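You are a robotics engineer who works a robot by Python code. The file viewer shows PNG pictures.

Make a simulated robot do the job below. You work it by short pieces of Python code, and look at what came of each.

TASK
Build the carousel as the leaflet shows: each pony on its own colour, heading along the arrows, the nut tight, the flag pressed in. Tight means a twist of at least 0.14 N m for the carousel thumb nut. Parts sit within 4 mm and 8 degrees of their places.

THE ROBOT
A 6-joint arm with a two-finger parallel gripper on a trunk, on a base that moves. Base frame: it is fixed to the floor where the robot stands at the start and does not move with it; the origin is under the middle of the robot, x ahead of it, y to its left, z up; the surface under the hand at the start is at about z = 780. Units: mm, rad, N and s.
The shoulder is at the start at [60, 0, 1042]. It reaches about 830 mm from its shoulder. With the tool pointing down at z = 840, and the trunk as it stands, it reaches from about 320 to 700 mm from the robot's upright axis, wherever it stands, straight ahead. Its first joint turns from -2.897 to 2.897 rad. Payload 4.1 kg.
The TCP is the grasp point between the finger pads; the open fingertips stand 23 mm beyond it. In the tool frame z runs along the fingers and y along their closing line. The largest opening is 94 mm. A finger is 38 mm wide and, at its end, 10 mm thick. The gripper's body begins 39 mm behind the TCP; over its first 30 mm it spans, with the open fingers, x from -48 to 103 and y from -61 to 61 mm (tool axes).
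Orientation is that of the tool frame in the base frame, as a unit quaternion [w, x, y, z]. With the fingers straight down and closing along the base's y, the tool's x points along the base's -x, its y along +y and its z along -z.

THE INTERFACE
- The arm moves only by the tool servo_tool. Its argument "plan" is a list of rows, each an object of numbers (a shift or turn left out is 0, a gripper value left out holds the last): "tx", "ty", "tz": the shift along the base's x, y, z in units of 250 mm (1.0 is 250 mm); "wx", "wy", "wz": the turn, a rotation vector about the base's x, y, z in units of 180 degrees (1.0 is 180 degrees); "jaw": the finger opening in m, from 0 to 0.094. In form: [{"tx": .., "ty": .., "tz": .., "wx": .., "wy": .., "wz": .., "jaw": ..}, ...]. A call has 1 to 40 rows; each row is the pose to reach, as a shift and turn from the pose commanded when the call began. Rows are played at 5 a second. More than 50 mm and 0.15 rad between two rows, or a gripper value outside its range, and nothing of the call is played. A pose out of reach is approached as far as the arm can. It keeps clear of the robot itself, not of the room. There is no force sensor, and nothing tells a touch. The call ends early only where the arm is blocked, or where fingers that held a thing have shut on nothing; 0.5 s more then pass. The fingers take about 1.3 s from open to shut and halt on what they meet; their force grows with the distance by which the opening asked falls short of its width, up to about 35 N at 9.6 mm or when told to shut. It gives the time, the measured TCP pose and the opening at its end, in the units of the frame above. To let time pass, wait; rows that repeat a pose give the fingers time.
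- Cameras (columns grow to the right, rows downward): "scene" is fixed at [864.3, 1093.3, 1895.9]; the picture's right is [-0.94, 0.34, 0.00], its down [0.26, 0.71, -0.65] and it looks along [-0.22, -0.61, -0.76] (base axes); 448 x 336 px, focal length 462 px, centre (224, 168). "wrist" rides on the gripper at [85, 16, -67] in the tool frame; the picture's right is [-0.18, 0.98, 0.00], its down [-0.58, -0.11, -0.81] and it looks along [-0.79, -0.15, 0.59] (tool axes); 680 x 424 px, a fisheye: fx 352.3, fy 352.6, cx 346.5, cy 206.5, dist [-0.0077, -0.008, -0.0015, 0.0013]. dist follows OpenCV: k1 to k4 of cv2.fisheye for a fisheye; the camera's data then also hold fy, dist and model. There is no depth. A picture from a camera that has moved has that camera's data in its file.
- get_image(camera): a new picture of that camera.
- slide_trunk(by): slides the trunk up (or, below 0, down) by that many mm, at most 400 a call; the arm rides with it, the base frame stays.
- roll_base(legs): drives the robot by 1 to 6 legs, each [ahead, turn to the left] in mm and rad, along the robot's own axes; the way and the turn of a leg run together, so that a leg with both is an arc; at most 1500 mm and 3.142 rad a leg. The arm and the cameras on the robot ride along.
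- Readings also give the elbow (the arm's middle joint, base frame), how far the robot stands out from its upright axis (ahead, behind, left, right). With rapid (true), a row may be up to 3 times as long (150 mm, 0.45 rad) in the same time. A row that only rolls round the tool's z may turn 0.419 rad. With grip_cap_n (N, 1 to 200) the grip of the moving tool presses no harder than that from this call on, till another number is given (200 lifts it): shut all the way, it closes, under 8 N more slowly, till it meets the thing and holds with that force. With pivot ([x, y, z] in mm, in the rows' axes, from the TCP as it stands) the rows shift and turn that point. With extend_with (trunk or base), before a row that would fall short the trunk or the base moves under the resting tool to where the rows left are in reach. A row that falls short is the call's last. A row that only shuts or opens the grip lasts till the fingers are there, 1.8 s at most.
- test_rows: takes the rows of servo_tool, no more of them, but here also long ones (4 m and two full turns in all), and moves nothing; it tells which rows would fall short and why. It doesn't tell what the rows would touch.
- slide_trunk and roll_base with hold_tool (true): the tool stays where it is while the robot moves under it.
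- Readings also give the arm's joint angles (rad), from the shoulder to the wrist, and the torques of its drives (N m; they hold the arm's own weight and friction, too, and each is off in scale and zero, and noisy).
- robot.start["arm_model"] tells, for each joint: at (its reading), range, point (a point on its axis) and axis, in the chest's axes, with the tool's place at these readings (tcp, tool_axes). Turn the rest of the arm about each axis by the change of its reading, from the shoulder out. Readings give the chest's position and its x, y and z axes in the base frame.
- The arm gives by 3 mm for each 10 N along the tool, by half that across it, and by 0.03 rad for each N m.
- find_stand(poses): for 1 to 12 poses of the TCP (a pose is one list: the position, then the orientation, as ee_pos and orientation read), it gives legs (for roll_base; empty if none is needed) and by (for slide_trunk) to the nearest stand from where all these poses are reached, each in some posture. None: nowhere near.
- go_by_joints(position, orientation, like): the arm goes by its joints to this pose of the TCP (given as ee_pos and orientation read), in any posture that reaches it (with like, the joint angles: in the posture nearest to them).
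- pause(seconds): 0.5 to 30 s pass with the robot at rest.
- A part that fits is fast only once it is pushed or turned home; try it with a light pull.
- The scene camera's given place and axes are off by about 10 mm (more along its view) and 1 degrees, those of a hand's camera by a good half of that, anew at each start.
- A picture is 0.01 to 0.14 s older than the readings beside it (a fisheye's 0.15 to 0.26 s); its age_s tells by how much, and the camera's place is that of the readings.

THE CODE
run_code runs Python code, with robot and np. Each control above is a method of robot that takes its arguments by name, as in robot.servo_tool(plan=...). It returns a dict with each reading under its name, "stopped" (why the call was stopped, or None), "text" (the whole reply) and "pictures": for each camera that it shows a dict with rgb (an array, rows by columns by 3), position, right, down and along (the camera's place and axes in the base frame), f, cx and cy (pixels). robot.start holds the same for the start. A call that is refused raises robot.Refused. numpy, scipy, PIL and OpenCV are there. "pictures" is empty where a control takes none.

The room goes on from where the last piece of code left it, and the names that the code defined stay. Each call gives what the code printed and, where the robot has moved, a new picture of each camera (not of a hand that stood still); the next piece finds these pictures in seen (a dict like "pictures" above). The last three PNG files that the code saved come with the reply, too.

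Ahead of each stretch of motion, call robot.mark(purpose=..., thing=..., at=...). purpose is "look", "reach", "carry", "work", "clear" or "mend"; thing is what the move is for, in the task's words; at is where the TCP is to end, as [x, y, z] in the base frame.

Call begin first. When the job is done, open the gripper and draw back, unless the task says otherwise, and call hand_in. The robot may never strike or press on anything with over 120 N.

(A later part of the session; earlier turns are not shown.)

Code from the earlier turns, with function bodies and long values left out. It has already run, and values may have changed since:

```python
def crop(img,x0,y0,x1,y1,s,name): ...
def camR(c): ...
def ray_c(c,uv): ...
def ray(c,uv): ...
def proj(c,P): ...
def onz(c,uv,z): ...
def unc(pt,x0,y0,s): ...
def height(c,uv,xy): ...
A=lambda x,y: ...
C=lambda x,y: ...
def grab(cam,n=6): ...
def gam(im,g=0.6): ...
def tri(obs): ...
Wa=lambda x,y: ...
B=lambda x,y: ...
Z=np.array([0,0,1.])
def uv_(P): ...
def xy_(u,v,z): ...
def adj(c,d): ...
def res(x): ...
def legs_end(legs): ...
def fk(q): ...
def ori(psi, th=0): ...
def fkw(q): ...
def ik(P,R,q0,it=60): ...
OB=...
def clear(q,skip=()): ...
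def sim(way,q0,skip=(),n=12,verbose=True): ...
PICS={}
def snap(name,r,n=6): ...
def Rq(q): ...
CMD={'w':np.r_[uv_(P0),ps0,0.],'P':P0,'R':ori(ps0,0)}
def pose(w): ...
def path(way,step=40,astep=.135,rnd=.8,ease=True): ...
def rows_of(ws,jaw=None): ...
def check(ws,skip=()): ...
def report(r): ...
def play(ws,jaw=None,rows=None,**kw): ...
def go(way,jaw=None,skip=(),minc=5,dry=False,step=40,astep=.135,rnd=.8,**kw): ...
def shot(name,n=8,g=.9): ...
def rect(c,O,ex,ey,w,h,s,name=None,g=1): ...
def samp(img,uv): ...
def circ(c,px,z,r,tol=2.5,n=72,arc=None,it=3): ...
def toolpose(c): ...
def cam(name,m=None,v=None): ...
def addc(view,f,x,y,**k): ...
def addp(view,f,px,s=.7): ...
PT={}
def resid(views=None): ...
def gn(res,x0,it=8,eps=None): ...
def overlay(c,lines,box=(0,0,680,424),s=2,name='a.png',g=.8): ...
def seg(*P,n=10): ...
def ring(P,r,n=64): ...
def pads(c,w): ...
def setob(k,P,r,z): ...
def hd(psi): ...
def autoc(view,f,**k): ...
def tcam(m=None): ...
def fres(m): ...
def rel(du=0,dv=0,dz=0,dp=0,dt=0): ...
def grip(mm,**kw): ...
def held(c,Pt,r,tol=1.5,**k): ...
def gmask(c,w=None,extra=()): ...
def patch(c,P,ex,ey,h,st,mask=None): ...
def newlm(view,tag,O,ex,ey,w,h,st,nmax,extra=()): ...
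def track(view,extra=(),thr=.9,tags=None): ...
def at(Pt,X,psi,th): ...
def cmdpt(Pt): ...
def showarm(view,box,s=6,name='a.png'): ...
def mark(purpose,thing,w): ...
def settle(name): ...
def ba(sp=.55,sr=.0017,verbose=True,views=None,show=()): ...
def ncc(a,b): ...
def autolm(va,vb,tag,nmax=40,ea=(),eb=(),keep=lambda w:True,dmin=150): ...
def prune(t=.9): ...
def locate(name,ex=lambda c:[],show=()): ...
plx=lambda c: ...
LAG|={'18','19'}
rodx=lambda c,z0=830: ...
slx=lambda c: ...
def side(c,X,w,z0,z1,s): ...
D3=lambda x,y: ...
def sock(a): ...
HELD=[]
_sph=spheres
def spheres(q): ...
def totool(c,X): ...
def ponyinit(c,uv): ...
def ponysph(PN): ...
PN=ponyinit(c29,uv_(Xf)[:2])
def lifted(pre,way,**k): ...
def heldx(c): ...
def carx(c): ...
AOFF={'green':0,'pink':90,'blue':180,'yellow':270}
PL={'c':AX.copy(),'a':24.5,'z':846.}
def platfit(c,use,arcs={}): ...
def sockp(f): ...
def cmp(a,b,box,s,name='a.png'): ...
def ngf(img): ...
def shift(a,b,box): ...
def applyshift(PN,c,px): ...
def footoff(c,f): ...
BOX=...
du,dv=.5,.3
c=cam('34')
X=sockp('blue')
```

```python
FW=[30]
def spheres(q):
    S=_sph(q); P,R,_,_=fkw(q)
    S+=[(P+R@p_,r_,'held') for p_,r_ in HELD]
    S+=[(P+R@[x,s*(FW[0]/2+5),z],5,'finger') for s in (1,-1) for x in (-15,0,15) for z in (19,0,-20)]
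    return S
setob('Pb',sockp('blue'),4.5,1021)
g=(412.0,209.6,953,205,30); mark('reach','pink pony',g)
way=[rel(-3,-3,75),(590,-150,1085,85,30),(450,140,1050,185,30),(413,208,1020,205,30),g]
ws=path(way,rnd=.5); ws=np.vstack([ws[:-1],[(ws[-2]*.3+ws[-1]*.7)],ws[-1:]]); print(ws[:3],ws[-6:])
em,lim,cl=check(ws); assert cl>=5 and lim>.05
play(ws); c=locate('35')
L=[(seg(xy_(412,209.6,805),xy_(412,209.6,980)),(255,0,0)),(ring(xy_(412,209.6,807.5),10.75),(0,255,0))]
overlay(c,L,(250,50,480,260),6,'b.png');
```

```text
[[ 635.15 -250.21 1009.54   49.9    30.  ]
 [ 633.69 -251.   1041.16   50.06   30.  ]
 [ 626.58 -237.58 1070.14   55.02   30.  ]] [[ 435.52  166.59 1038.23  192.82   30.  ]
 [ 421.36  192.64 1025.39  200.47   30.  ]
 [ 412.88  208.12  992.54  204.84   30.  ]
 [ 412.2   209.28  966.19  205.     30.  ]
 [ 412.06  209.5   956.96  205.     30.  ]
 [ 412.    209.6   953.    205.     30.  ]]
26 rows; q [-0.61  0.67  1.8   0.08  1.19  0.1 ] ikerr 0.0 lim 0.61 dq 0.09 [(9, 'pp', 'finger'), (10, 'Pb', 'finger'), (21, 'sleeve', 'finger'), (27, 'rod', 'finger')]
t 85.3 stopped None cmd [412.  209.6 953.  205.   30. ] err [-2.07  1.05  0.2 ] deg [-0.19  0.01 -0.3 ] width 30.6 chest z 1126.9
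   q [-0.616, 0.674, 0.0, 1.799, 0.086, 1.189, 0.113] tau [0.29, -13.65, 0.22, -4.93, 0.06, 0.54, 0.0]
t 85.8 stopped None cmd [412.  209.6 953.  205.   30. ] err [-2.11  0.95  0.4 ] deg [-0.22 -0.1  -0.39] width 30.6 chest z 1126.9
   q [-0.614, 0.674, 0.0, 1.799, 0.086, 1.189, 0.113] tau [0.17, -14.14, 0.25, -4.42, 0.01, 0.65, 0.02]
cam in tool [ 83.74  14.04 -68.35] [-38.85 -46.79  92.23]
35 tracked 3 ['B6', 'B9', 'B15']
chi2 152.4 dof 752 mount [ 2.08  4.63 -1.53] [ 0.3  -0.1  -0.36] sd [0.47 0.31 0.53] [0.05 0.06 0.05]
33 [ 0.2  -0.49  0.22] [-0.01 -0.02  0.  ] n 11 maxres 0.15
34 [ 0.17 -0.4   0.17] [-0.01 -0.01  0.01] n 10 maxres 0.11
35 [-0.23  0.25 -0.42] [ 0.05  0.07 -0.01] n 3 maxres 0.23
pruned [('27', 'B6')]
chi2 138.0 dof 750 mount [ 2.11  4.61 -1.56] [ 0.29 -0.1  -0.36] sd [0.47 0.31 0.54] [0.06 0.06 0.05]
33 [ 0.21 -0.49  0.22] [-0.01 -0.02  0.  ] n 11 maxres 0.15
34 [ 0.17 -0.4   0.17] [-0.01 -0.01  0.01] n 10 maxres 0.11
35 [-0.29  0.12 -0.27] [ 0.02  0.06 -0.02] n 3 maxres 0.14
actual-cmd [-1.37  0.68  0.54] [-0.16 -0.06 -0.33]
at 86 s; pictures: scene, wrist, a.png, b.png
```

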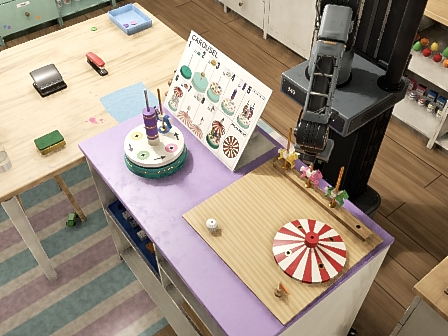

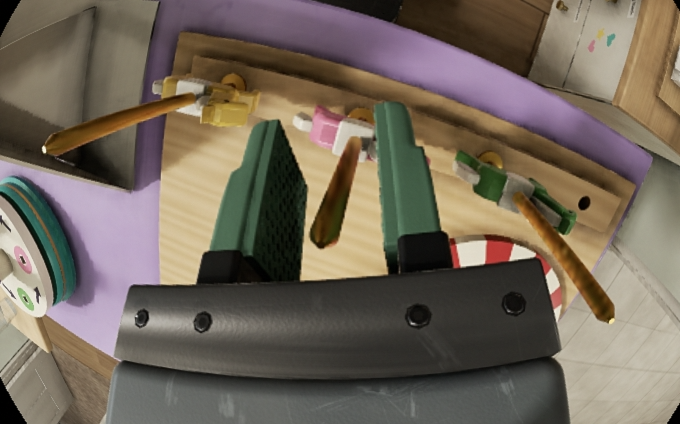

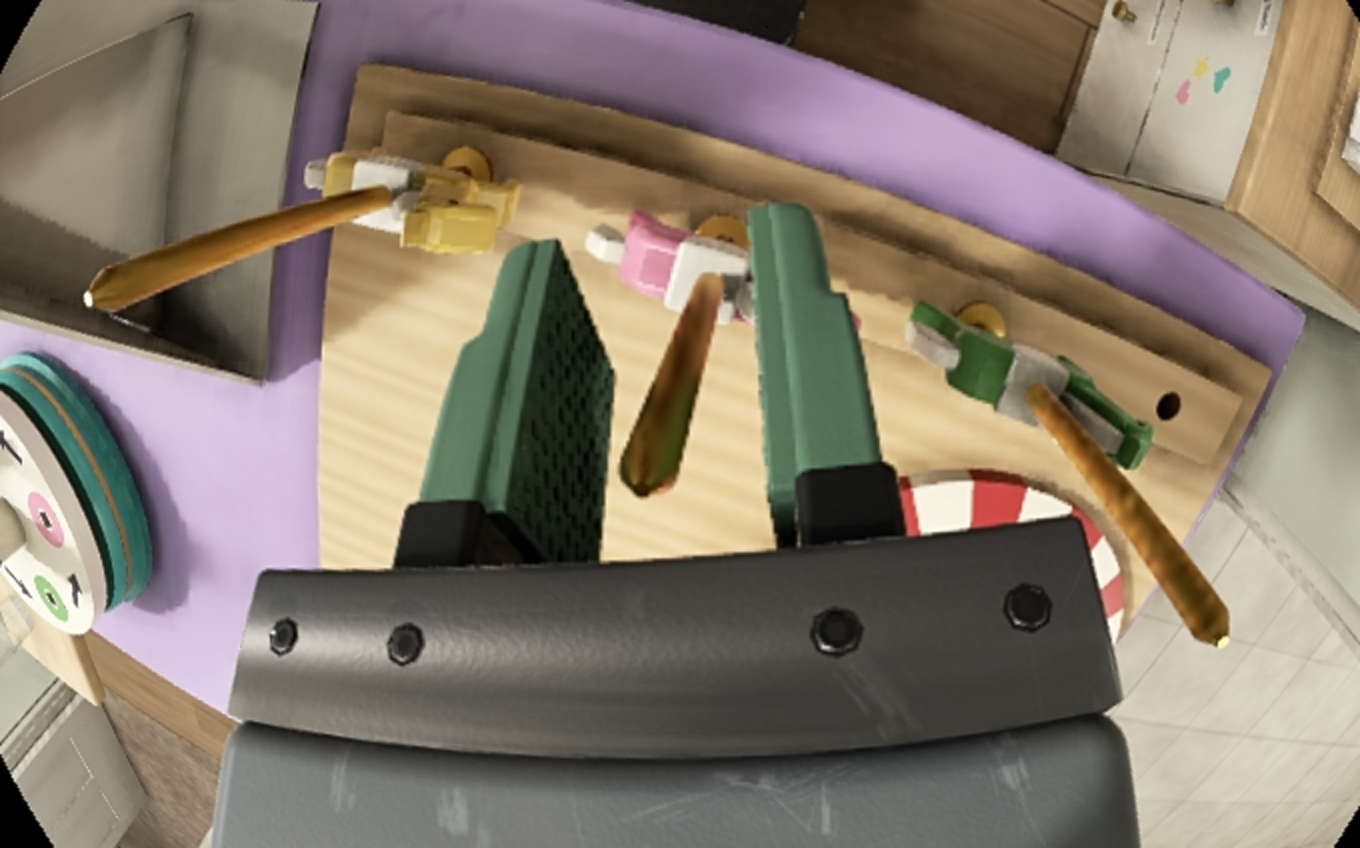

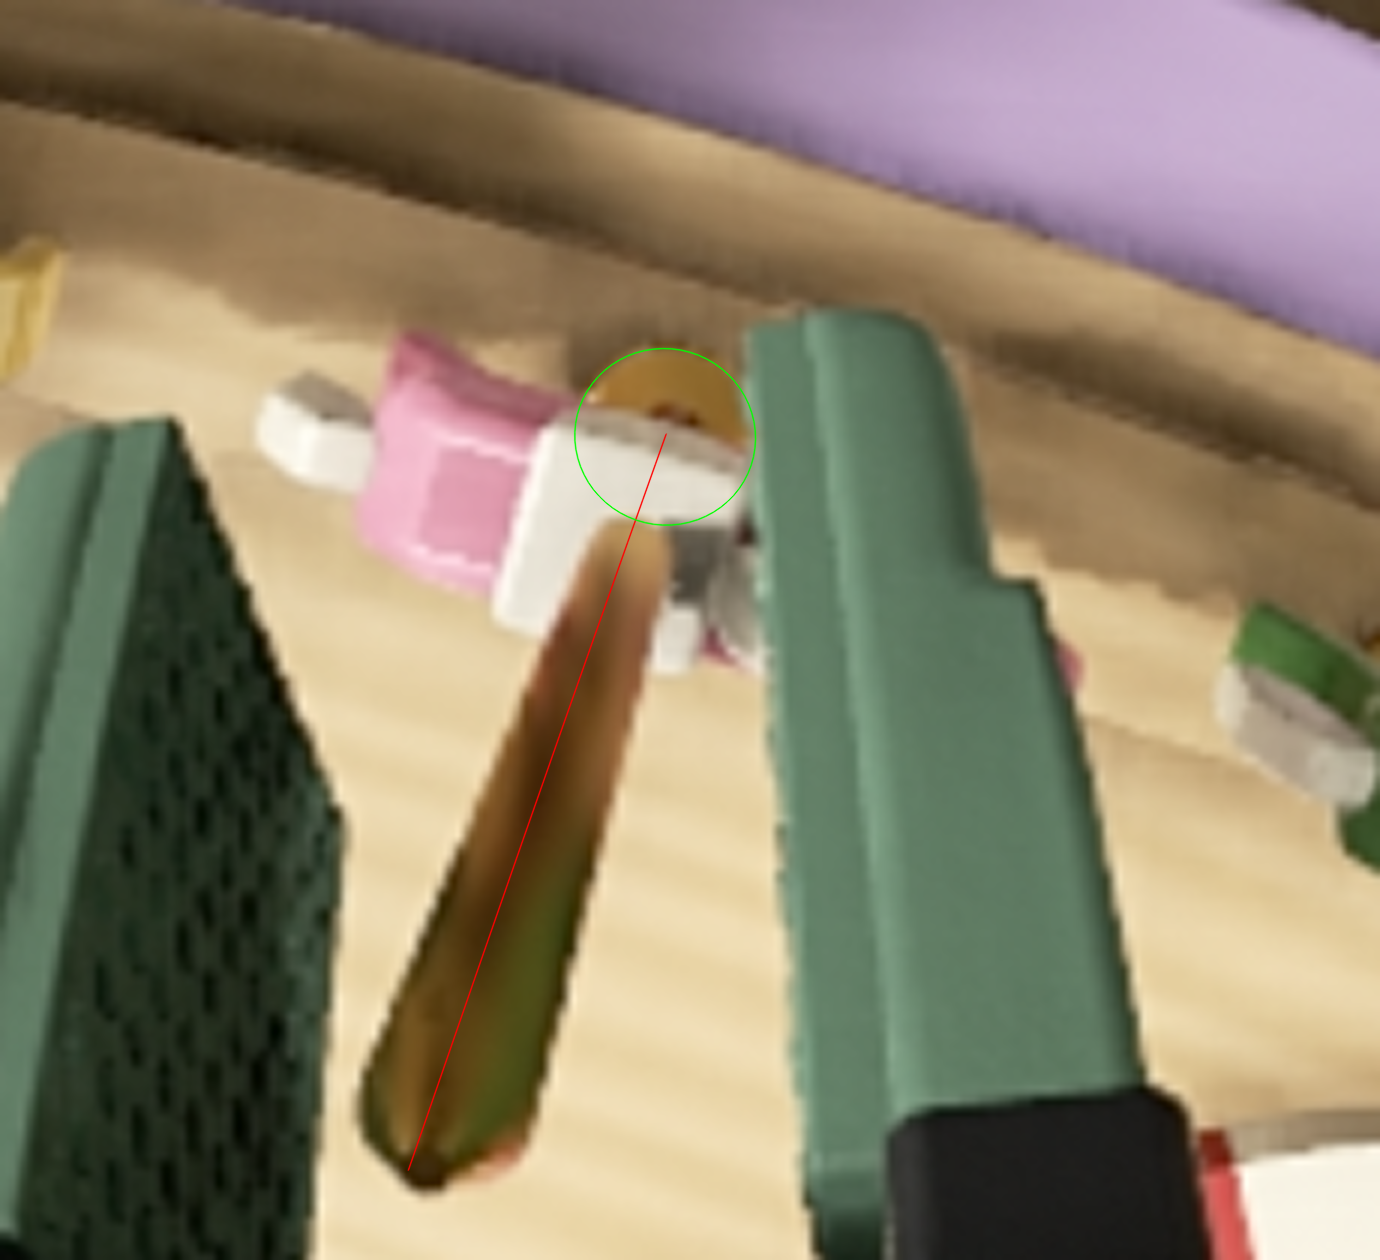

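```python
PNB=dict(PN)
addp('35','gtip',Wa(1224,641),.4); ba(show=['gtip']); c=cam('35')
d=circ(c,proj(c,xy_(412,209.6,807.5))[0],807.5,10.75,1.5,arc=(110,265)); print(uv_(d['ctr']),d['r'],d['frac'],totool(c,d['ctr']-3.5*Z))
for v_ in (109,309): dd=circ(c,proj(c,xy_(412,v_,807.5))[0],807.5,10.75,1.8,arc=(110,255)); print(uv_(dd['ctr']),dd['r'],dd['frac'])
print('ytip',uv_(onz(c,Wa(88,298),PT['gtip'][2])))
PN=ponyinit(c,uv_(d['ctr'])[:2])
grip(0); shot('36'); FW[0]=8
print([shift('35','36',BOX[0][1])])
HELD[:]=ponysph(PN); OB.pop('pp')
tgt=at(PN['foot'],sockp('pink')+19*Z,205+PL['a']+90,30)+[.6,.5,0,0,0]; print(tgt)
mark('carry','pink pony',[*tgt[:2],994])
ws=lifted([rel(0,0,4),rel(0,0,12),rel(0,0,24)],[rel(3,0,45),(490,205,1020,208,30),(600,50,1045,270,30),tgt+[-5,10,25,-3,0],tgt+[0,0,7,0,0]],rnd=.5); ws=np.vstack([ws,[tgt+[0,0,2.5,0,0],tgt]])
em,lim,cl=check(ws); assert cl>=1 and lim>.05
play(ws)
pox=lambda c,fs:[np.vstack([ring(sockp(f)+z*Z,r_,12) for z,r_ in [(0,12),(50,45),(100,45),(176,5)]]) for f in fs]
c=locate('37',lambda c:heldx(c)+carx(c)+pox(c,['blue']))
for n,b in BOX: print(n,shift('36','37',b),shift('31','37',b))
```

```text
chi2 138.3 dof 752 mount [ 2.11  4.61 -1.55] [ 0.29 -0.1  -0.36] sd [0.47 0.31 0.53] [0.05 0.06 0.05]
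33 [ 0.21 -0.49  0.22] [-0.01 -0.02  0.  ] n 11 maxres 0.15
34 [ 0.17 -0.4   0.17] [-0.01 -0.01  0.01] n 10 maxres 0.11
35 [-0.34  0.17 -0.19] [ 0.02  0.06 -0.02] n 4 maxres 0.15
gtip [411.39 310.87 981.01] [0.4  0.4  0.77]
[410.91 209.28 807.5 ] 9.755651060870667 0.9166666666666666 [-74.72  -0.64 129.65]
[410.6  109.37 807.5 ] 10.057069446504649 1.0
[413.08 310.01 807.5 ] 11.856438524211232 0.7916666666666666
ytip [410.63 110.33 981.01]
t 87.5 stopped None cmd [412.  209.6 953.  205.   30. ] err [-0.84  1.24 -0.5 ] deg [-0.24 -0.07 -0.02] width 7.4 chest z 1126.9
   q [-0.618, 0.675, 0.0, 1.796, 0.082, 1.189, 0.112] tau [0.1, -13.61, 0.33, -4.5, 0.06, 0.62, 0.04]
cam in tool [ 84.86  14.98 -68.37] [-38.87 -46.85  92.31]
[(array([-0.73, -0.74]), np.float32(0.8314392))]
[ 665.15 -163.57 1014.5   320.42   30.  ]
24 rows; q [ 0.18  0.63  1.63 -0.56  0.46 -2.2 ] ikerr 0.0 lim 0.53 dq 0.23 [(3, 'plat', 'held'), (4, 'table', 'held'), (28, 'sleeve', 'finger'), (30, 'base', 'held')]
t 92.7 stopped None cmd [ 665.15 -163.57 1014.5   320.42   30.  ] err [-1.12 -0.5   1.6 ] deg [-0.08  0.02 -0.1 ] width 7.3 chest z 1126.9
   q [0.176, 0.632, 0.0, 1.637, -0.559, 0.468, -2.192] tau [0.7, -15.15, -0.01, -7.24, -0.33, -0.38, 0.03]
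t 93.2 stopped None cmd [ 665.15 -163.57 1014.5   320.42   30.  ] err [-0.91 -0.78  1.3 ] deg [-0.08  0.02 -0.1 ] width 7.3 chest z 1126.9
   q [0.176, 0.632, 0.0, 1.637, -0.56, 0.468, -2.192] tau [0.15, -15.56, 0.05, -6.88, -0.29, -0.32, 0.02]
cam in tool [ 83.29  16.19 -66.29] [-38.87 -46.86  92.4 ]
37 tracked 16 ['L2', 'L6', 'L7', 'L8', 'L11', 'L12', 'L14', 'M1', 'M3', 'M8', 'M9', 'T2', 'A0', 'A1', 'A20', 'A23']
chi2 141.3 dof 783 mount [ 2.04  4.65 -1.53] [ 0.29 -0.11 -0.35] sd [0.44 0.29 0.51] [0.05 0.05 0.05]
34 [ 0.2  -0.42  0.18] [-0.01 -0.02  0.01] n 10 maxres 0.10
35 [-0.35  0.17 -0.19] [ 0.02  0.06 -0.02] n 4 maxres 0.15
37 [-0.13  0.17 -0.03] [-0.02  0.03 -0.04] n 16 maxres 0.15
pruned []
chi2 141.3 dof 783 mount [ 2.04  4.65 -1.53] [ 0.29 -0.11 -0.35] sd [0.44 0.29 0.51] [0.05 0.05 0.05]
34 [ 0.2  -0.42  0.18] [-0.01 -0.02  0.01] n 10 maxres 0.10
35 [-0.35  0.17 -0.19] [ 0.02  0.06 -0.02] n 4 maxres 0.15
37 [-0.13  0.17 -0.03] [-0.02  0.03 -0.04] n 16 maxres 0.15
actual-cmd [-1.53 -0.51  0.69] [-0.06  0.08 -0.15]
rear leg (array([6.74, 0.58]), np.float32(0.27491733)) (array([-1.18, -1.21]), np.float32(0.7544285))
front leg (array([-0.15,  0.89]), np.float32(0.48844308)) (array([-0.77, -1.95]), np.float32(0.6231503))
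head (array([0.34, 0.48]), np.float32(0.55611134)) (array([ 0.38, -1.66]), np.float32(0.69753057))
saddle (array([0.41, 0.4 ]), np.float32(0.59843445)) (array([4.06, 3.99]), np.float32(0.34661806))
at 93 s; pictures: scene, wrist, a.png
```

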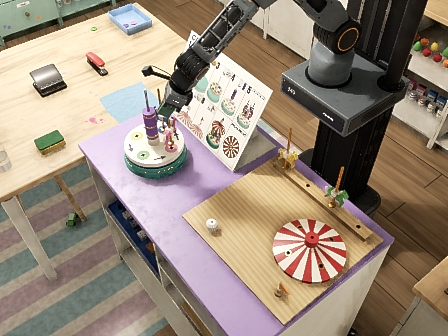

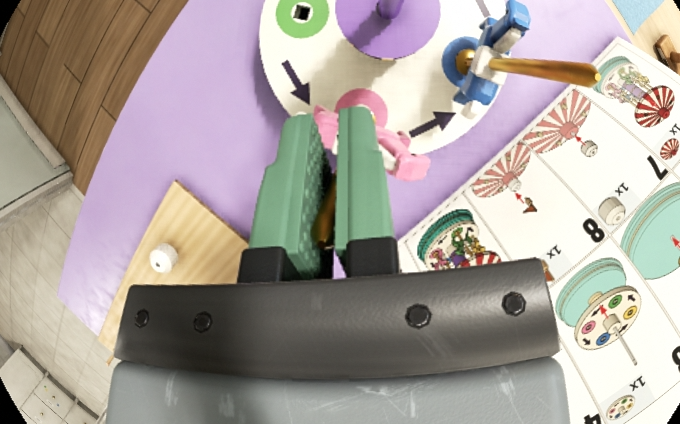

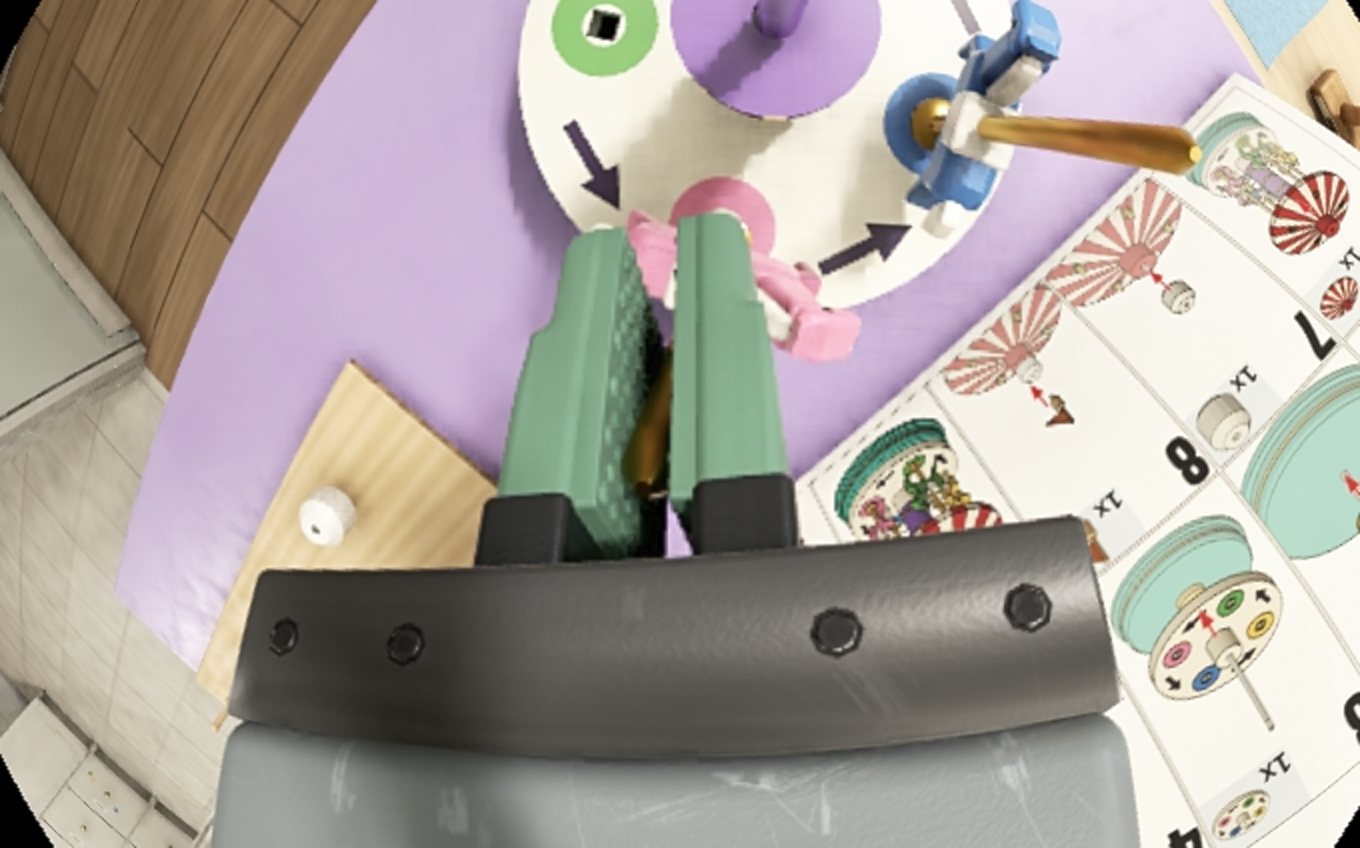

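```python
platfit(c,['green','pink','blue'],{'pink':(-135,5),'blue':(-50,95)})
def fyh(P,th=30):
    t=np.radians(th); return np.array([P[0]*np.cos(t)+P[2]*np.sin(t),P[1],P[0]*np.sin(t)-P[2]*np.cos(t)])
def unfyh(P,th=30): return fyh(P,th)
print('blue',fyh(PNB['foot']),'pink own',fyh(PN['foot']))
print('28>35',shift('28','35',(290,103,335,150)),shift('28','35',(330,104,370,160)))
print('34>35',shift('34','35',(290,103,335,150)))
cmp('31','37',(305,100,440,190),8)
footoff(c,'pink');
```

```text
green [ 753.14 -195.34  845.86] r 20.82 frac 0.64
   pink [ 665.48 -164.02  845.86] r 20.61 frac 0.99
   blue [ 633.91 -251.5   845.86] r 20.63 frac 1.00
platform [ 693.44 -223.49   25.2   845.82   20.81] sd [0.05 0.04 0.05 0.27 0.04] rms 0.13867065467108283
blue [  -2.1    -0.89 -149.23] pink own [   0.11   -0.64 -149.64]
28>35 (array([ 0.58, -0.55]), np.float32(0.7691196)) (array([ 0.71, -0.88]), np.float32(0.84245205))
34>35 (array([-0.21, -1.15]), np.float32(0.42147854))
to go [  1.43   0.04 -19.74] turn -0.41
at 93 s; pictures: a.png
```

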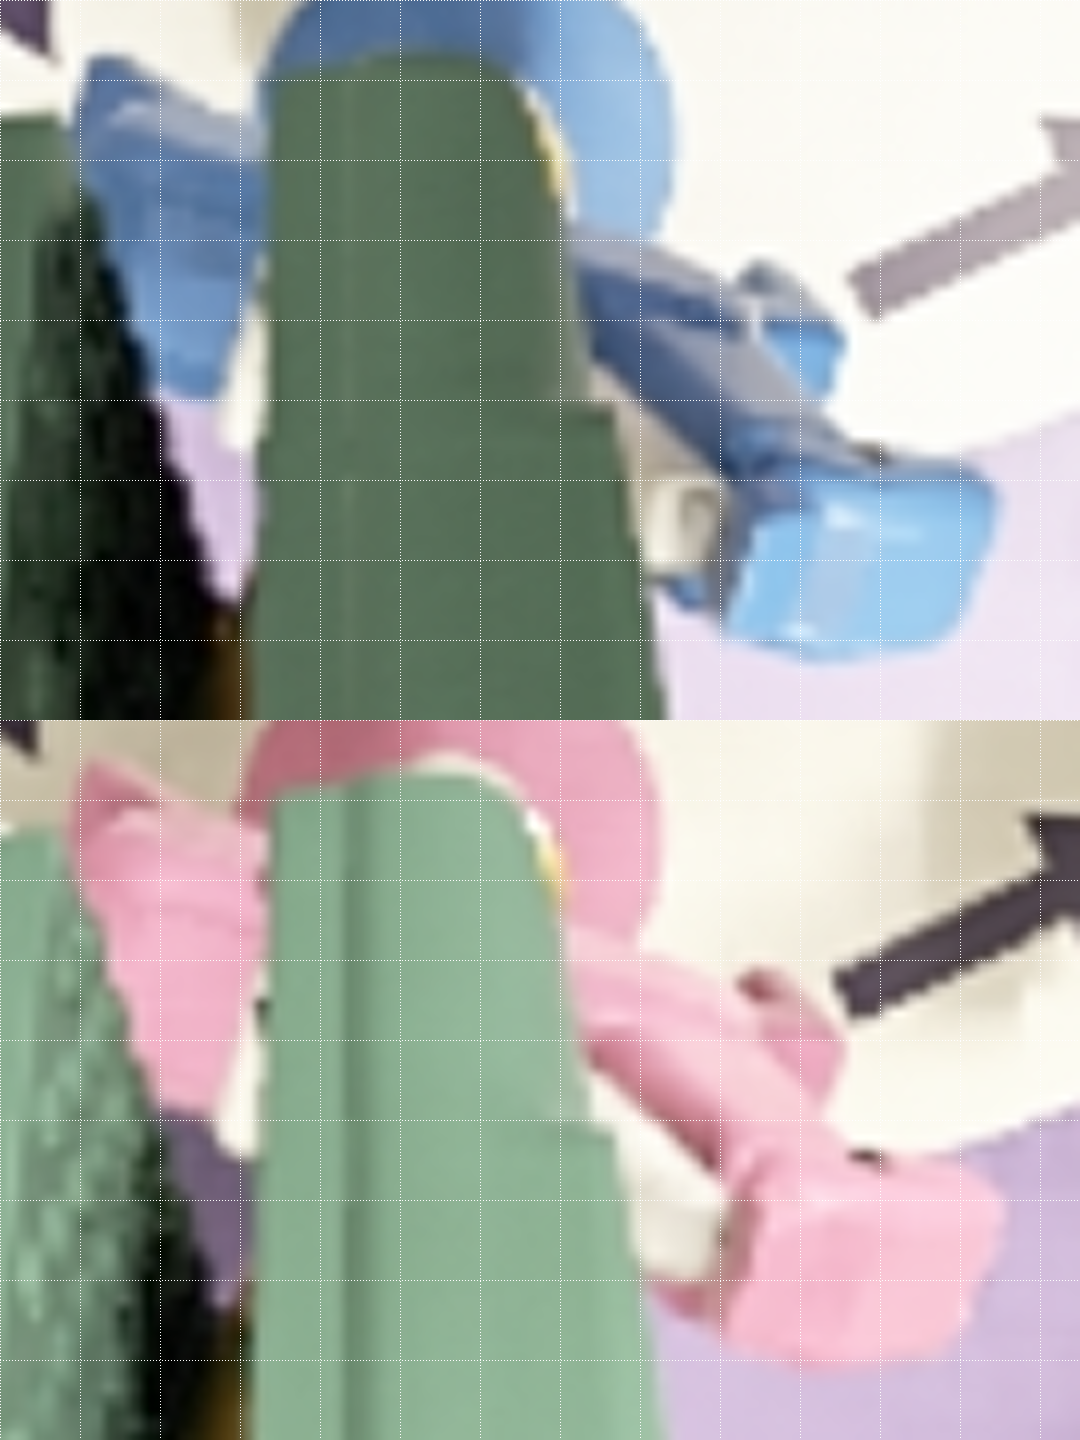

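```python
PN['foot']=unfyh([-1.05,-1.0,-148]); e,h=footoff(c,'pink')
k=.85
play([rel(e[0]*k*.7,e[1]*k*.7,-1.5,h*.6),rel(e[0]*k,e[1]*k,-4.5,h)])
ex=lambda c:heldx(c)+carx(c)+pox(c,['blue'])
c=locate('38',ex); platfit(c,['green','pink','blue'],{'pink':(-135,5),'blue':(-50,95)}); e,h=footoff(c,'pink')
```

```text
to go [  2.09  -0.98 -21.38] turn -0.41
t 94.1 stopped None cmd [ 666.93 -164.4  1010.    320.01   30.  ] err [-1.63  0.94  1.7 ] deg [-0.08  0.02  0.31] width 7.3 chest z 1126.9
   q [0.176, 0.646, 0.0, 1.628, -0.565, 0.463, -2.185] tau [0.41, -15.77, 0.22, -6.54, -0.37, -0.46, 0.02]
t 94.6 stopped None cmd [ 666.93 -164.4  1010.    320.01   30.  ] err [-1.63  0.94  1.6 ] deg [-0.08  0.02  0.31] width 7.3 chest z 1126.9
   q [0.176, 0.646, 0.0, 1.628, -0.565, 0.463, -2.185] tau [0.03, -15.67, 0.27, -6.78, -0.3, -0.38, -0.01]
cam in tool [ 84.39  15.98 -64.73] [-38.87 -46.89  92.44]
38 tracked 14 ['L2', 'L6', 'L7', 'L11', 'L12', 'L14', 'M1', 'M3', 'M8', 'M9', 'T2', 'A1', 'A20', 'A23']
chi2 143.2 dof 811 mount [ 2.16  4.67 -1.63] [ 0.29 -0.1  -0.35] sd [0.42 0.29 0.5 ] [0.05 0.05 0.05]
35 [-0.35  0.17 -0.19] [ 0.02  0.06 -0.02] n 4 maxres 0.15
37 [-0.17  0.26  0.01] [-0.01  0.03 -0.04] n 16 maxres 0.17
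38 [-0.   -0.46 -0.1 ] [-0.05 -0.01  0.03] n 14 maxres 0.09
pruned []
chi2 143.2 dof 811 mount [ 2.16  4.67 -1.63] [ 0.29 -0.1  -0.35] sd [0.42 0.29 0.5 ] [0.05 0.05 0.05]
35 [-0.35  0.17 -0.19] [ 0.02  0.06 -0.02] n 4 maxres 0.15
37 [-0.17  0.26  0.01] [-0.01  0.03 -0.04] n 16 maxres 0.17
38 [-0.   -0.46 -0.1 ] [-0.05 -0.01  0.03] n 14 maxres 0.09
actual-cmd [-1.38  0.13  0.53] [-0.09  0.05  0.32]
   green [ 753.24 -194.88  845.82] r 20.84 frac 0.67
   pink [ 665.47 -163.58  845.82] r 20.73 frac 1.00
   blue [ 633.98 -251.27  845.82] r 20.60 frac 1.00
platform [ 693.5  -223.17   25.26  846.19   20.83] sd [0.05 0.04 0.05 0.26 0.04] rms 0.13646151369725154
to go [  0.1   -0.43 -16.34] turn -0.41
at 95 s; pictures: scene, wrist, a.png
```

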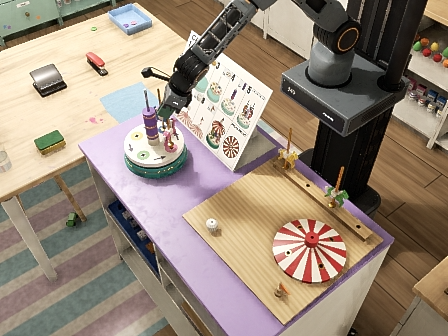

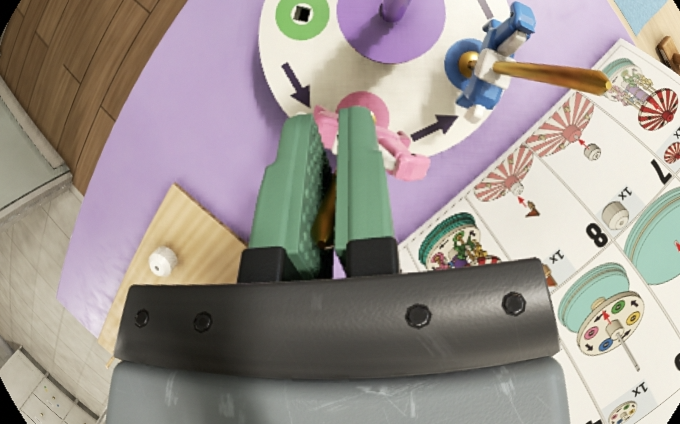

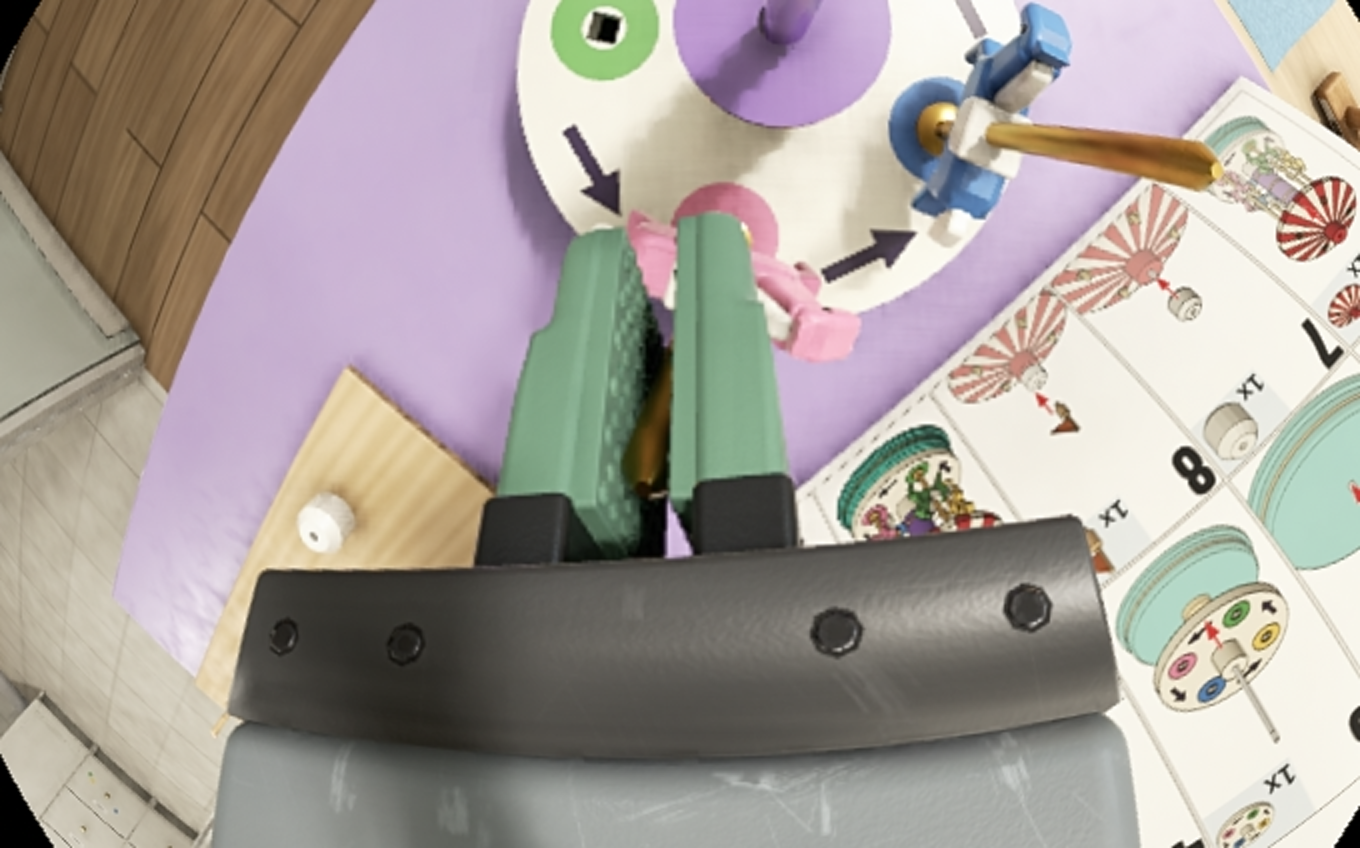

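```python
def insert(du,dv,dz,ref,name,box):
    r=play([rel(du,dv,-z) for z in (1.5,3.5,6,8)]); shot(name); LAG.add(name); s,q_=shift(ref,name,box); print('shift',s,q_)
    t0=PICS[ref]['r']['joint torques']; dt=r['joint torques'][1]-t0[1]; print('dtau',dt)
    if np.linalg.norm(s)<.6 and dt<1.3:
        n=dz-8; play([rel(0,0,-n*t) for t in (.35,.7,1)]); return True
    return False
ok=insert(.05,-.3,16.8,'38','39',BOX[2][1]); print(ok)
c=locate('40',ex); platfit(c,['green','pink','blue'],{'pink':(-135,5),'blue':(-50,95)}); e,h=footoff(c,'pink'); print(shift('38','40',BOX[2][1]))
```

```text
t 95.8 stopped None cmd [ 666.98 -164.7  1002.    320.01   30.  ] err [-1.81  1.18 -0.1 ] deg [ 0.19 -0.01  0.26] width 7.3 chest z 1126.9
   q [0.176, 0.661, 0.0, 1.63, -0.581, 0.449, -2.168] tau [0.0, -15.48, 0.01, -6.58, -0.44, -0.46, 0.0]
cam in tool [ 85.87  15.73 -67.66] [-38.92 -46.51  92.27]
shift [-0.06  0.12] 0.88866603
dtau 0.1899999999999995
t 96.8 stopped None cmd [ 666.98 -164.7   993.2   320.01   30.  ] err [-0.7   1.32 -0.6 ] deg [ 0.15  0.11 -0.26] width 7.3 chest z 1126.9
   q [0.176, 0.682, 0.0, 1.627, -0.602, 0.44, -2.136] tau [0.58, -16.07, 0.1, -6.58, -0.34, -0.35, -0.03]
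True
t 97.3 stopped None cmd [ 666.98 -164.7   993.2   320.01   30.  ] err [-0.86  1.16 -0.5 ] deg [ 0.15  0.11 -0.26] width 7.3 chest z 1126.9
   q [0.176, 0.682, 0.0, 1.627, -0.602, 0.438, -2.138] tau [0.34, -16.15, 0.1, -7.0, -0.4, -0.3, -0.05]
cam in tool [ 85.77  16.6  -67.27] [-38.89 -46.73  92.17]
40 tracked 12 ['L2', 'L6', 'L10', 'L11', 'L12', 'L14', 'M1', 'M3', 'M9', 'A1', 'A20', 'A23']
chi2 144.4 dof 835 mount [ 2.25  4.64 -1.71] [ 0.29 -0.1  -0.35] sd [0.4  0.28 0.49] [0.05 0.05 0.05]
37 [-0.22  0.3  -0.01] [-0.    0.03 -0.05] n 16 maxres 0.17
38 [-0.06 -0.42 -0.12] [-0.05 -0.01  0.03] n 14 maxres 0.08
40 [ 0.28 -0.23  0.1 ] [-0.03 -0.02  0.03] n 12 maxres 0.09
pruned []
chi2 144.4 dof 835 mount [ 2.25  4.64 -1.71] [ 0.29 -0.1  -0.35] sd [0.4  0.28 0.49] [0.05 0.05 0.05]
37 [-0.22  0.3  -0.01] [-0.    0.03 -0.05] n 16 maxres 0.17
38 [-0.06 -0.42 -0.12] [-0.05 -0.01  0.03] n 14 maxres 0.08
40 [ 0.28 -0.23  0.1 ] [-0.03 -0.02  0.03] n 12 maxres 0.09
actual-cmd [-0.63  0.28  0.05] [ 0.09  0.15 -0.13]
   green [ 753.15 -195.67  846.19] r 20.80 frac 0.61
   pink [ 665.55 -163.36  846.19] r 20.97 frac 1.00
   blue [ 633.59 -250.99  846.19] r 20.65 frac 1.00
platform [ 693.3  -223.4    24.8   846.09   20.83] sd [0.05 0.04 0.05 0.26 0.04] rms 0.1173589576758991
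to go [-0.18 -0.73  0.83] turn -0.42
(array([-0.16,  0.02]), np.float32(0.8285556))
at 97 s; pictures: scene, wrist, a.png
```

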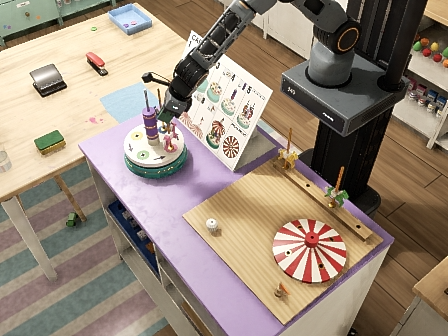

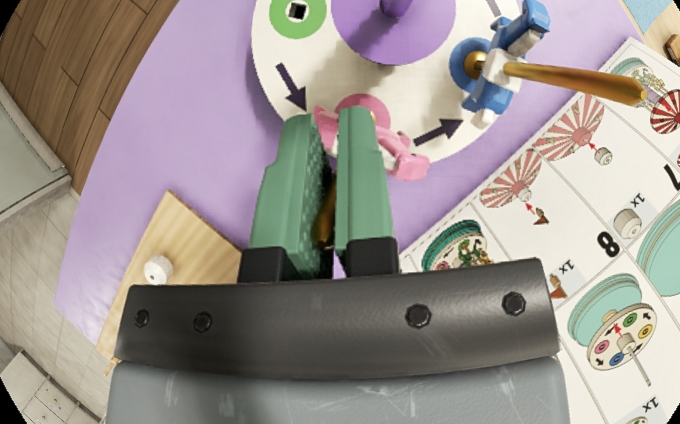

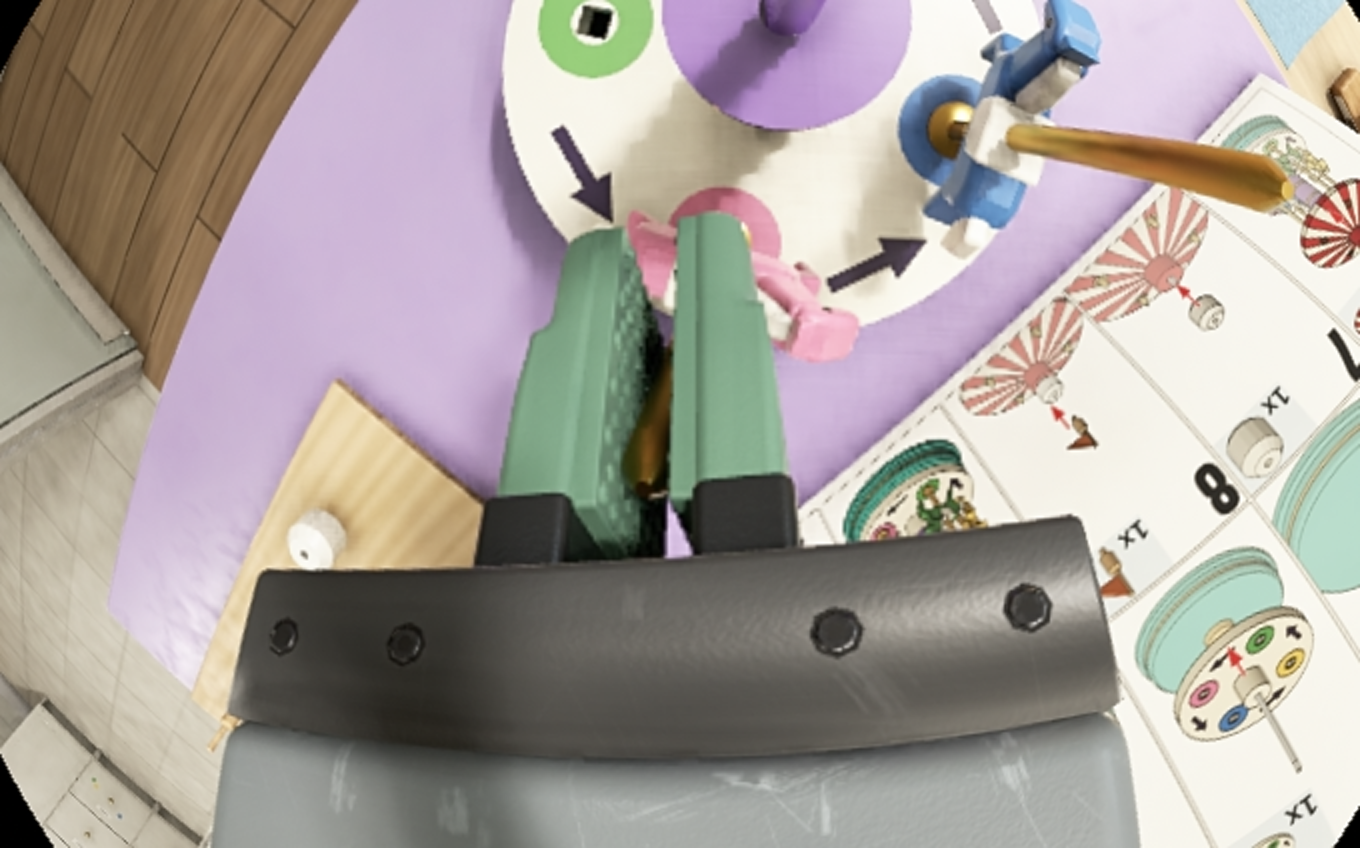

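```python
def spinrows(da,dpsi,n,dz=.6):
    F=PN['foot']; X0=cmdpt(F); act=uv_(sockp(CUR))[:2]; off=uv_(X0)[:2]-act; a0=PL['a']+AOFF[CUR]; out=[]
    for t in np.linspace(0,1,n+1)[1:]:
        s=t*t*(3-2*t); out.append(at(F,xy_(*(PL['c']+66*hd(a0+da*s)+off),X0[2]+dz),CMD['w'][3]+dpsi*s,30))
    return out
CUR='pink'; ws=spinrows(35,6,8); HELD[:]=[]; check(ws)
mark('work','platform',ws[-1]); play(ws,grip_cap_n=8); PL['a']+=35
mark('clear','pink pony',ws[-1]); grip(30); FW[0]=30
shot('41'); c=cam('41'); track('41',carx(c)+pox(c,['blue','pink']),thr=.92); ba(); c=cam('41'); platfit(c,['green','pink'],{'pink':(-100,5)})
overlay(c,[l for f in ('pink','blue') for l in [(seg(sockp(f),sockp(f)+174.5*Z),(255,0,0)),(ring(sockp(f)+2.5*Z,10.75),(0,255,0))]],(220,0,620,260),3,'b.png');
```

```text
8 rows; q [ 0.26  0.61  1.75 -0.51  0.32 -2.38] ikerr 0.0 lim 0.62 dq 0.05 [(15, 'sleeve', 'finger'), (25, 'rod', 'cam'), (31, 'Pb', 'body'), (99, 'hub', 'finger')]
t 99.1 stopped None cmd [ 637.77 -191.39  993.8   326.01   30.  ] err [-0.84  2.65  0.7 ] deg [ 0.48 -0.12  0.23] width 7.4 chest z 1126.9
   q [0.264, 0.611, 0.0, 1.751, -0.483, 0.311, -2.407] tau [1.83, -14.71, 0.13, -5.67, -0.4, -0.03, -0.09]
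t 100.1 stopped None cmd [ 637.77 -191.39  993.8   326.01   30.  ] err [-1.57  0.58  0.9 ] deg [ 0.03  0.19 -0.4 ] width 30.2 chest z 1126.9
   q [0.262, 0.614, 0.0, 1.745, -0.51, 0.323, -2.377] tau [-0.3, -14.54, 0.11, -6.33, -0.25, -0.33, 0.06]
cam in tool [ 85.4   17.3  -65.94] [-38.65 -46.83  92.16]
41 tracked 11 ['L0', 'L5', 'L7', 'L11', 'L13', 'T2', 'A0', 'A5', 'A10', 'A20', 'A23']
chi2 150.7 dof 857 mount [ 2.3   4.66 -1.75] [ 0.29 -0.1  -0.36] sd [0.39 0.27 0.49] [0.05 0.05 0.05]
38 [-0.07 -0.48 -0.14] [-0.05  0.    0.01] n 14 maxres 0.10
40 [ 0.25 -0.21  0.13] [-0.04 -0.01  0.02] n 12 maxres 0.09
41 [ 0.17  0.05 -0.17] [ 0.02 -0.04  0.04] n 11 maxres 0.49
   green [ 728.6  -167.48  846.09] r 20.88 frac 0.60
   pink [ 637.66 -188.54  846.09] r 20.84 frac 0.93
platform [ 693.68 -223.44   58.07  846.11   20.84] sd [0.14 0.12 0.13 0.33 0.08] rms 0.12497129108713588
at 100 s; pictures: scene, wrist, a.png, b.png
```

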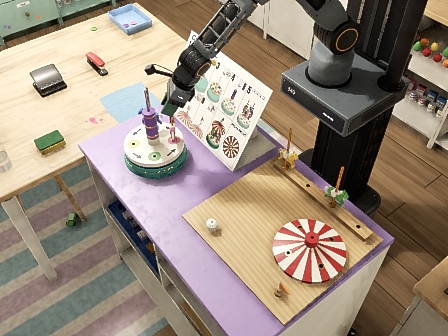

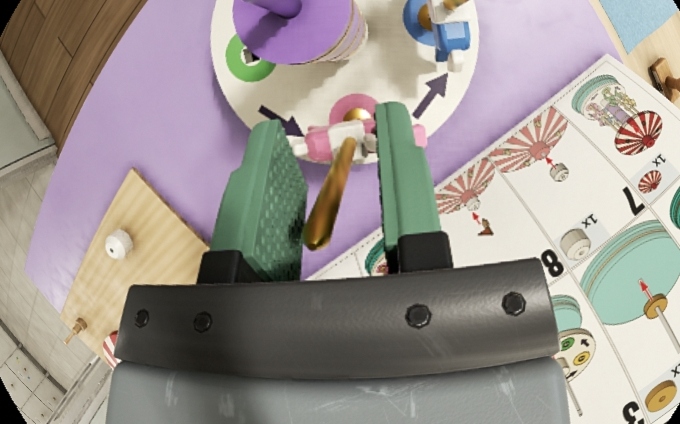

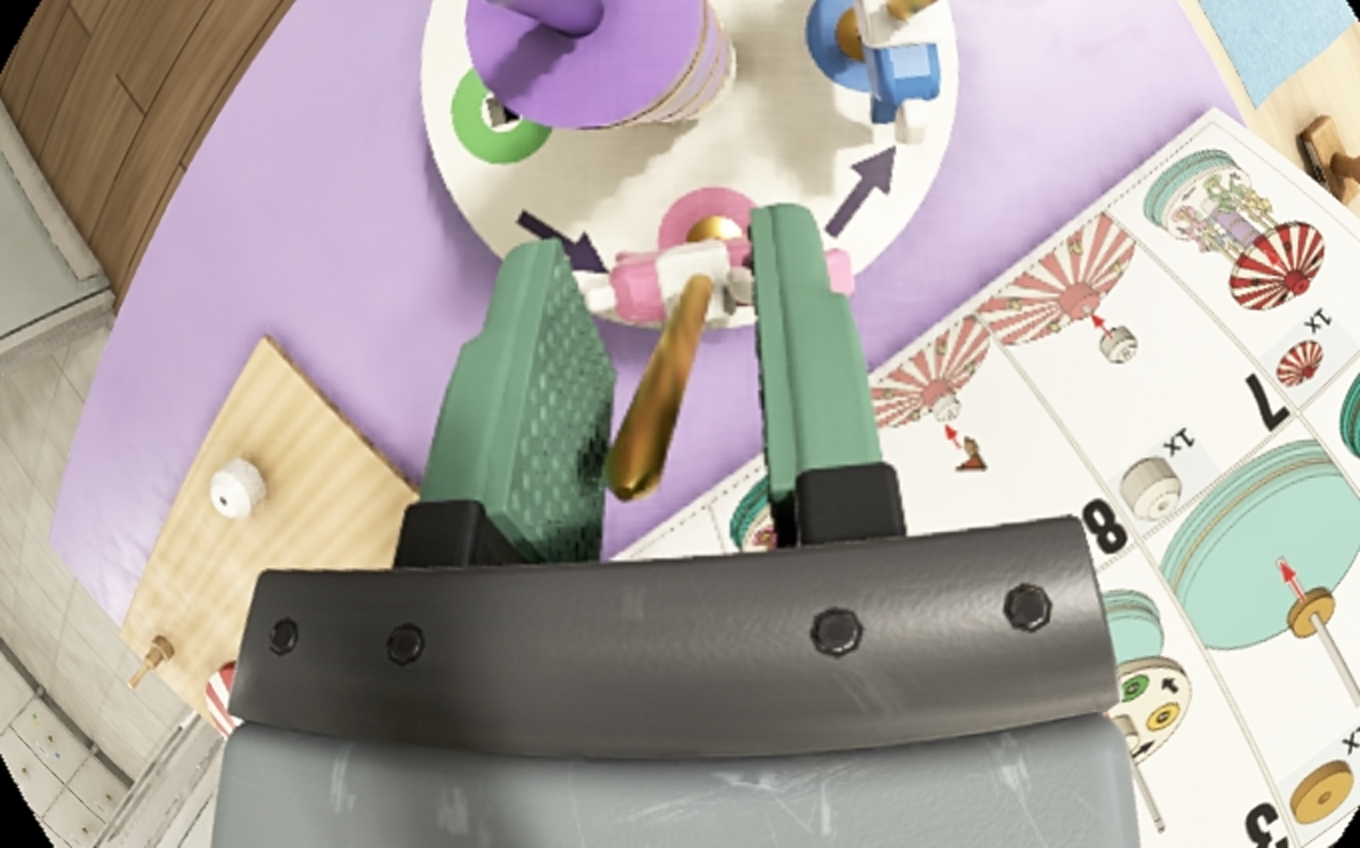

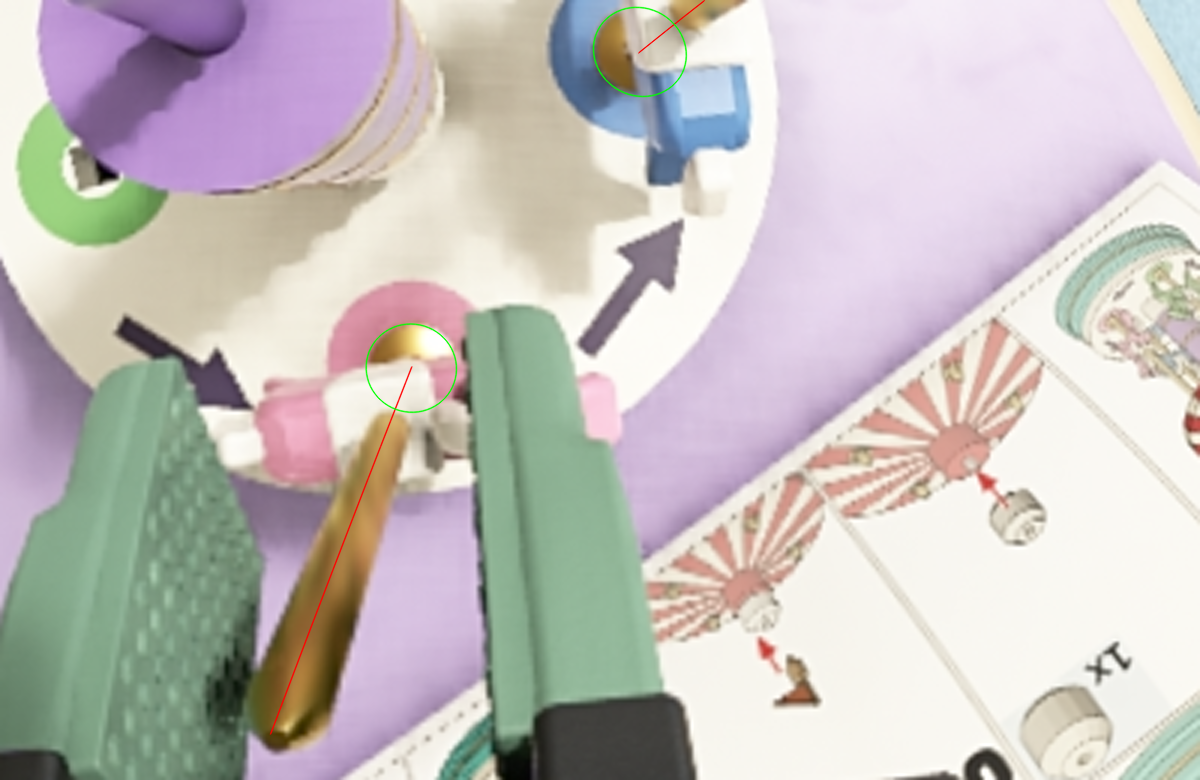

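```python
def setponies(fs):
    for f in fs: setob('P'+f[0],sockp(f),4.5,1021)
setponies(['blue','pink'])
g=(412.2,309.5,953,205,30); mark('reach','green pony',g)
way=[rel(-3,3,75),(580,-60,1080,300,30),(440,250,1050,218,30),(413,308,1020,205,30),g]
ws=path(way,rnd=.5); ws=np.vstack([ws[:-1],[(ws[-2]*.3+ws[-1]*.7)],ws[-1:]])
em,lim,cl=check(ws); assert cl>=5 and lim>.05
play(ws,grip_cap_n=20); c=locate('42')
print('28>42',shift('28','42',(290,103,335,150)),shift('28','42',(330,104,370,160)))
cmp('28','42',(280,90,440,260),4,'b.png')
```

```text
22 rows; q [-0.77  0.82  1.51  0.16  1.31  0.23] ikerr 0.0 lim 0.51 dq 0.31 [(8, 'Pp', 'finger'), (9, 'pg', 'finger'), (27, 'sleeve', 'finger'), (38, 'rod', 'finger')]
t 105.0 stopped None cmd [412.2 309.5 953.  205.   30. ] err [-1.7   0.13  1.3 ] deg [-0.13  0.04 -0.05] width 30.2 chest z 1126.9
   q [-0.773, 0.824, 0.0, 1.504, 0.161, 1.319, 0.237] tau [0.33, -15.68, 0.18, -5.34, 0.1, 0.5, -0.02]
t 105.5 stopped None cmd [412.2 309.5 953.  205.   30. ] err [-1.6  0.1  1.3] deg [-0.21 -0.07  0.09] width 30.2 chest z 1126.9
   q [-0.773, 0.824, 0.0, 1.504, 0.161, 1.319, 0.237] tau [-0.09, -15.98, 0.15, -5.21, 0.12, 0.59, 0.0]
cam in tool [ 83.27  15.53 -65.71] [-38.94 -46.57  92.53]
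42 tracked 8 ['B0', 'B2', 'B3', 'B6', 'B9', 'B12', 'B14', 'B15']
chi2 160.3 dof 873 mount [ 2.28  4.66 -1.73] [ 0.29 -0.1  -0.36] sd [0.39 0.27 0.49] [0.05 0.05 0.05]
40 [ 0.25 -0.22  0.13] [-0.04 -0.01  0.02] n 12 maxres 0.09
41 [ 0.18  0.05 -0.17] [ 0.02 -0.04  0.04] n 11 maxres 0.49
42 [0.12 0.07 0.12] [0.03 0.05 0.01] n 8 maxres 0.32
pruned []
chi2 160.3 dof 873 mount [ 2.28  4.66 -1.73] [ 0.29 -0.1  -0.36] sd [0.39 0.27 0.49] [0.05 0.05 0.05]
40 [ 0.25 -0.22  0.13] [-0.04 -0.01  0.02] n 12 maxres 0.09
41 [ 0.18  0.05 -0.17] [ 0.02 -0.04  0.04] n 11 maxres 0.49
42 [0.12 0.07 0.12] [0.03 0.05 0.01] n 8 maxres 0.32
actual-cmd [-1.26  0.26  0.55] [-0.08  0.03  0.04]
28>42 (array([ 1.42, -0.53]), np.float32(0.82699865)) (array([ 1.34, -0.58]), np.float32(0.8584423))
at 105 s; pictures: scene, wrist, a.png, b.png
```

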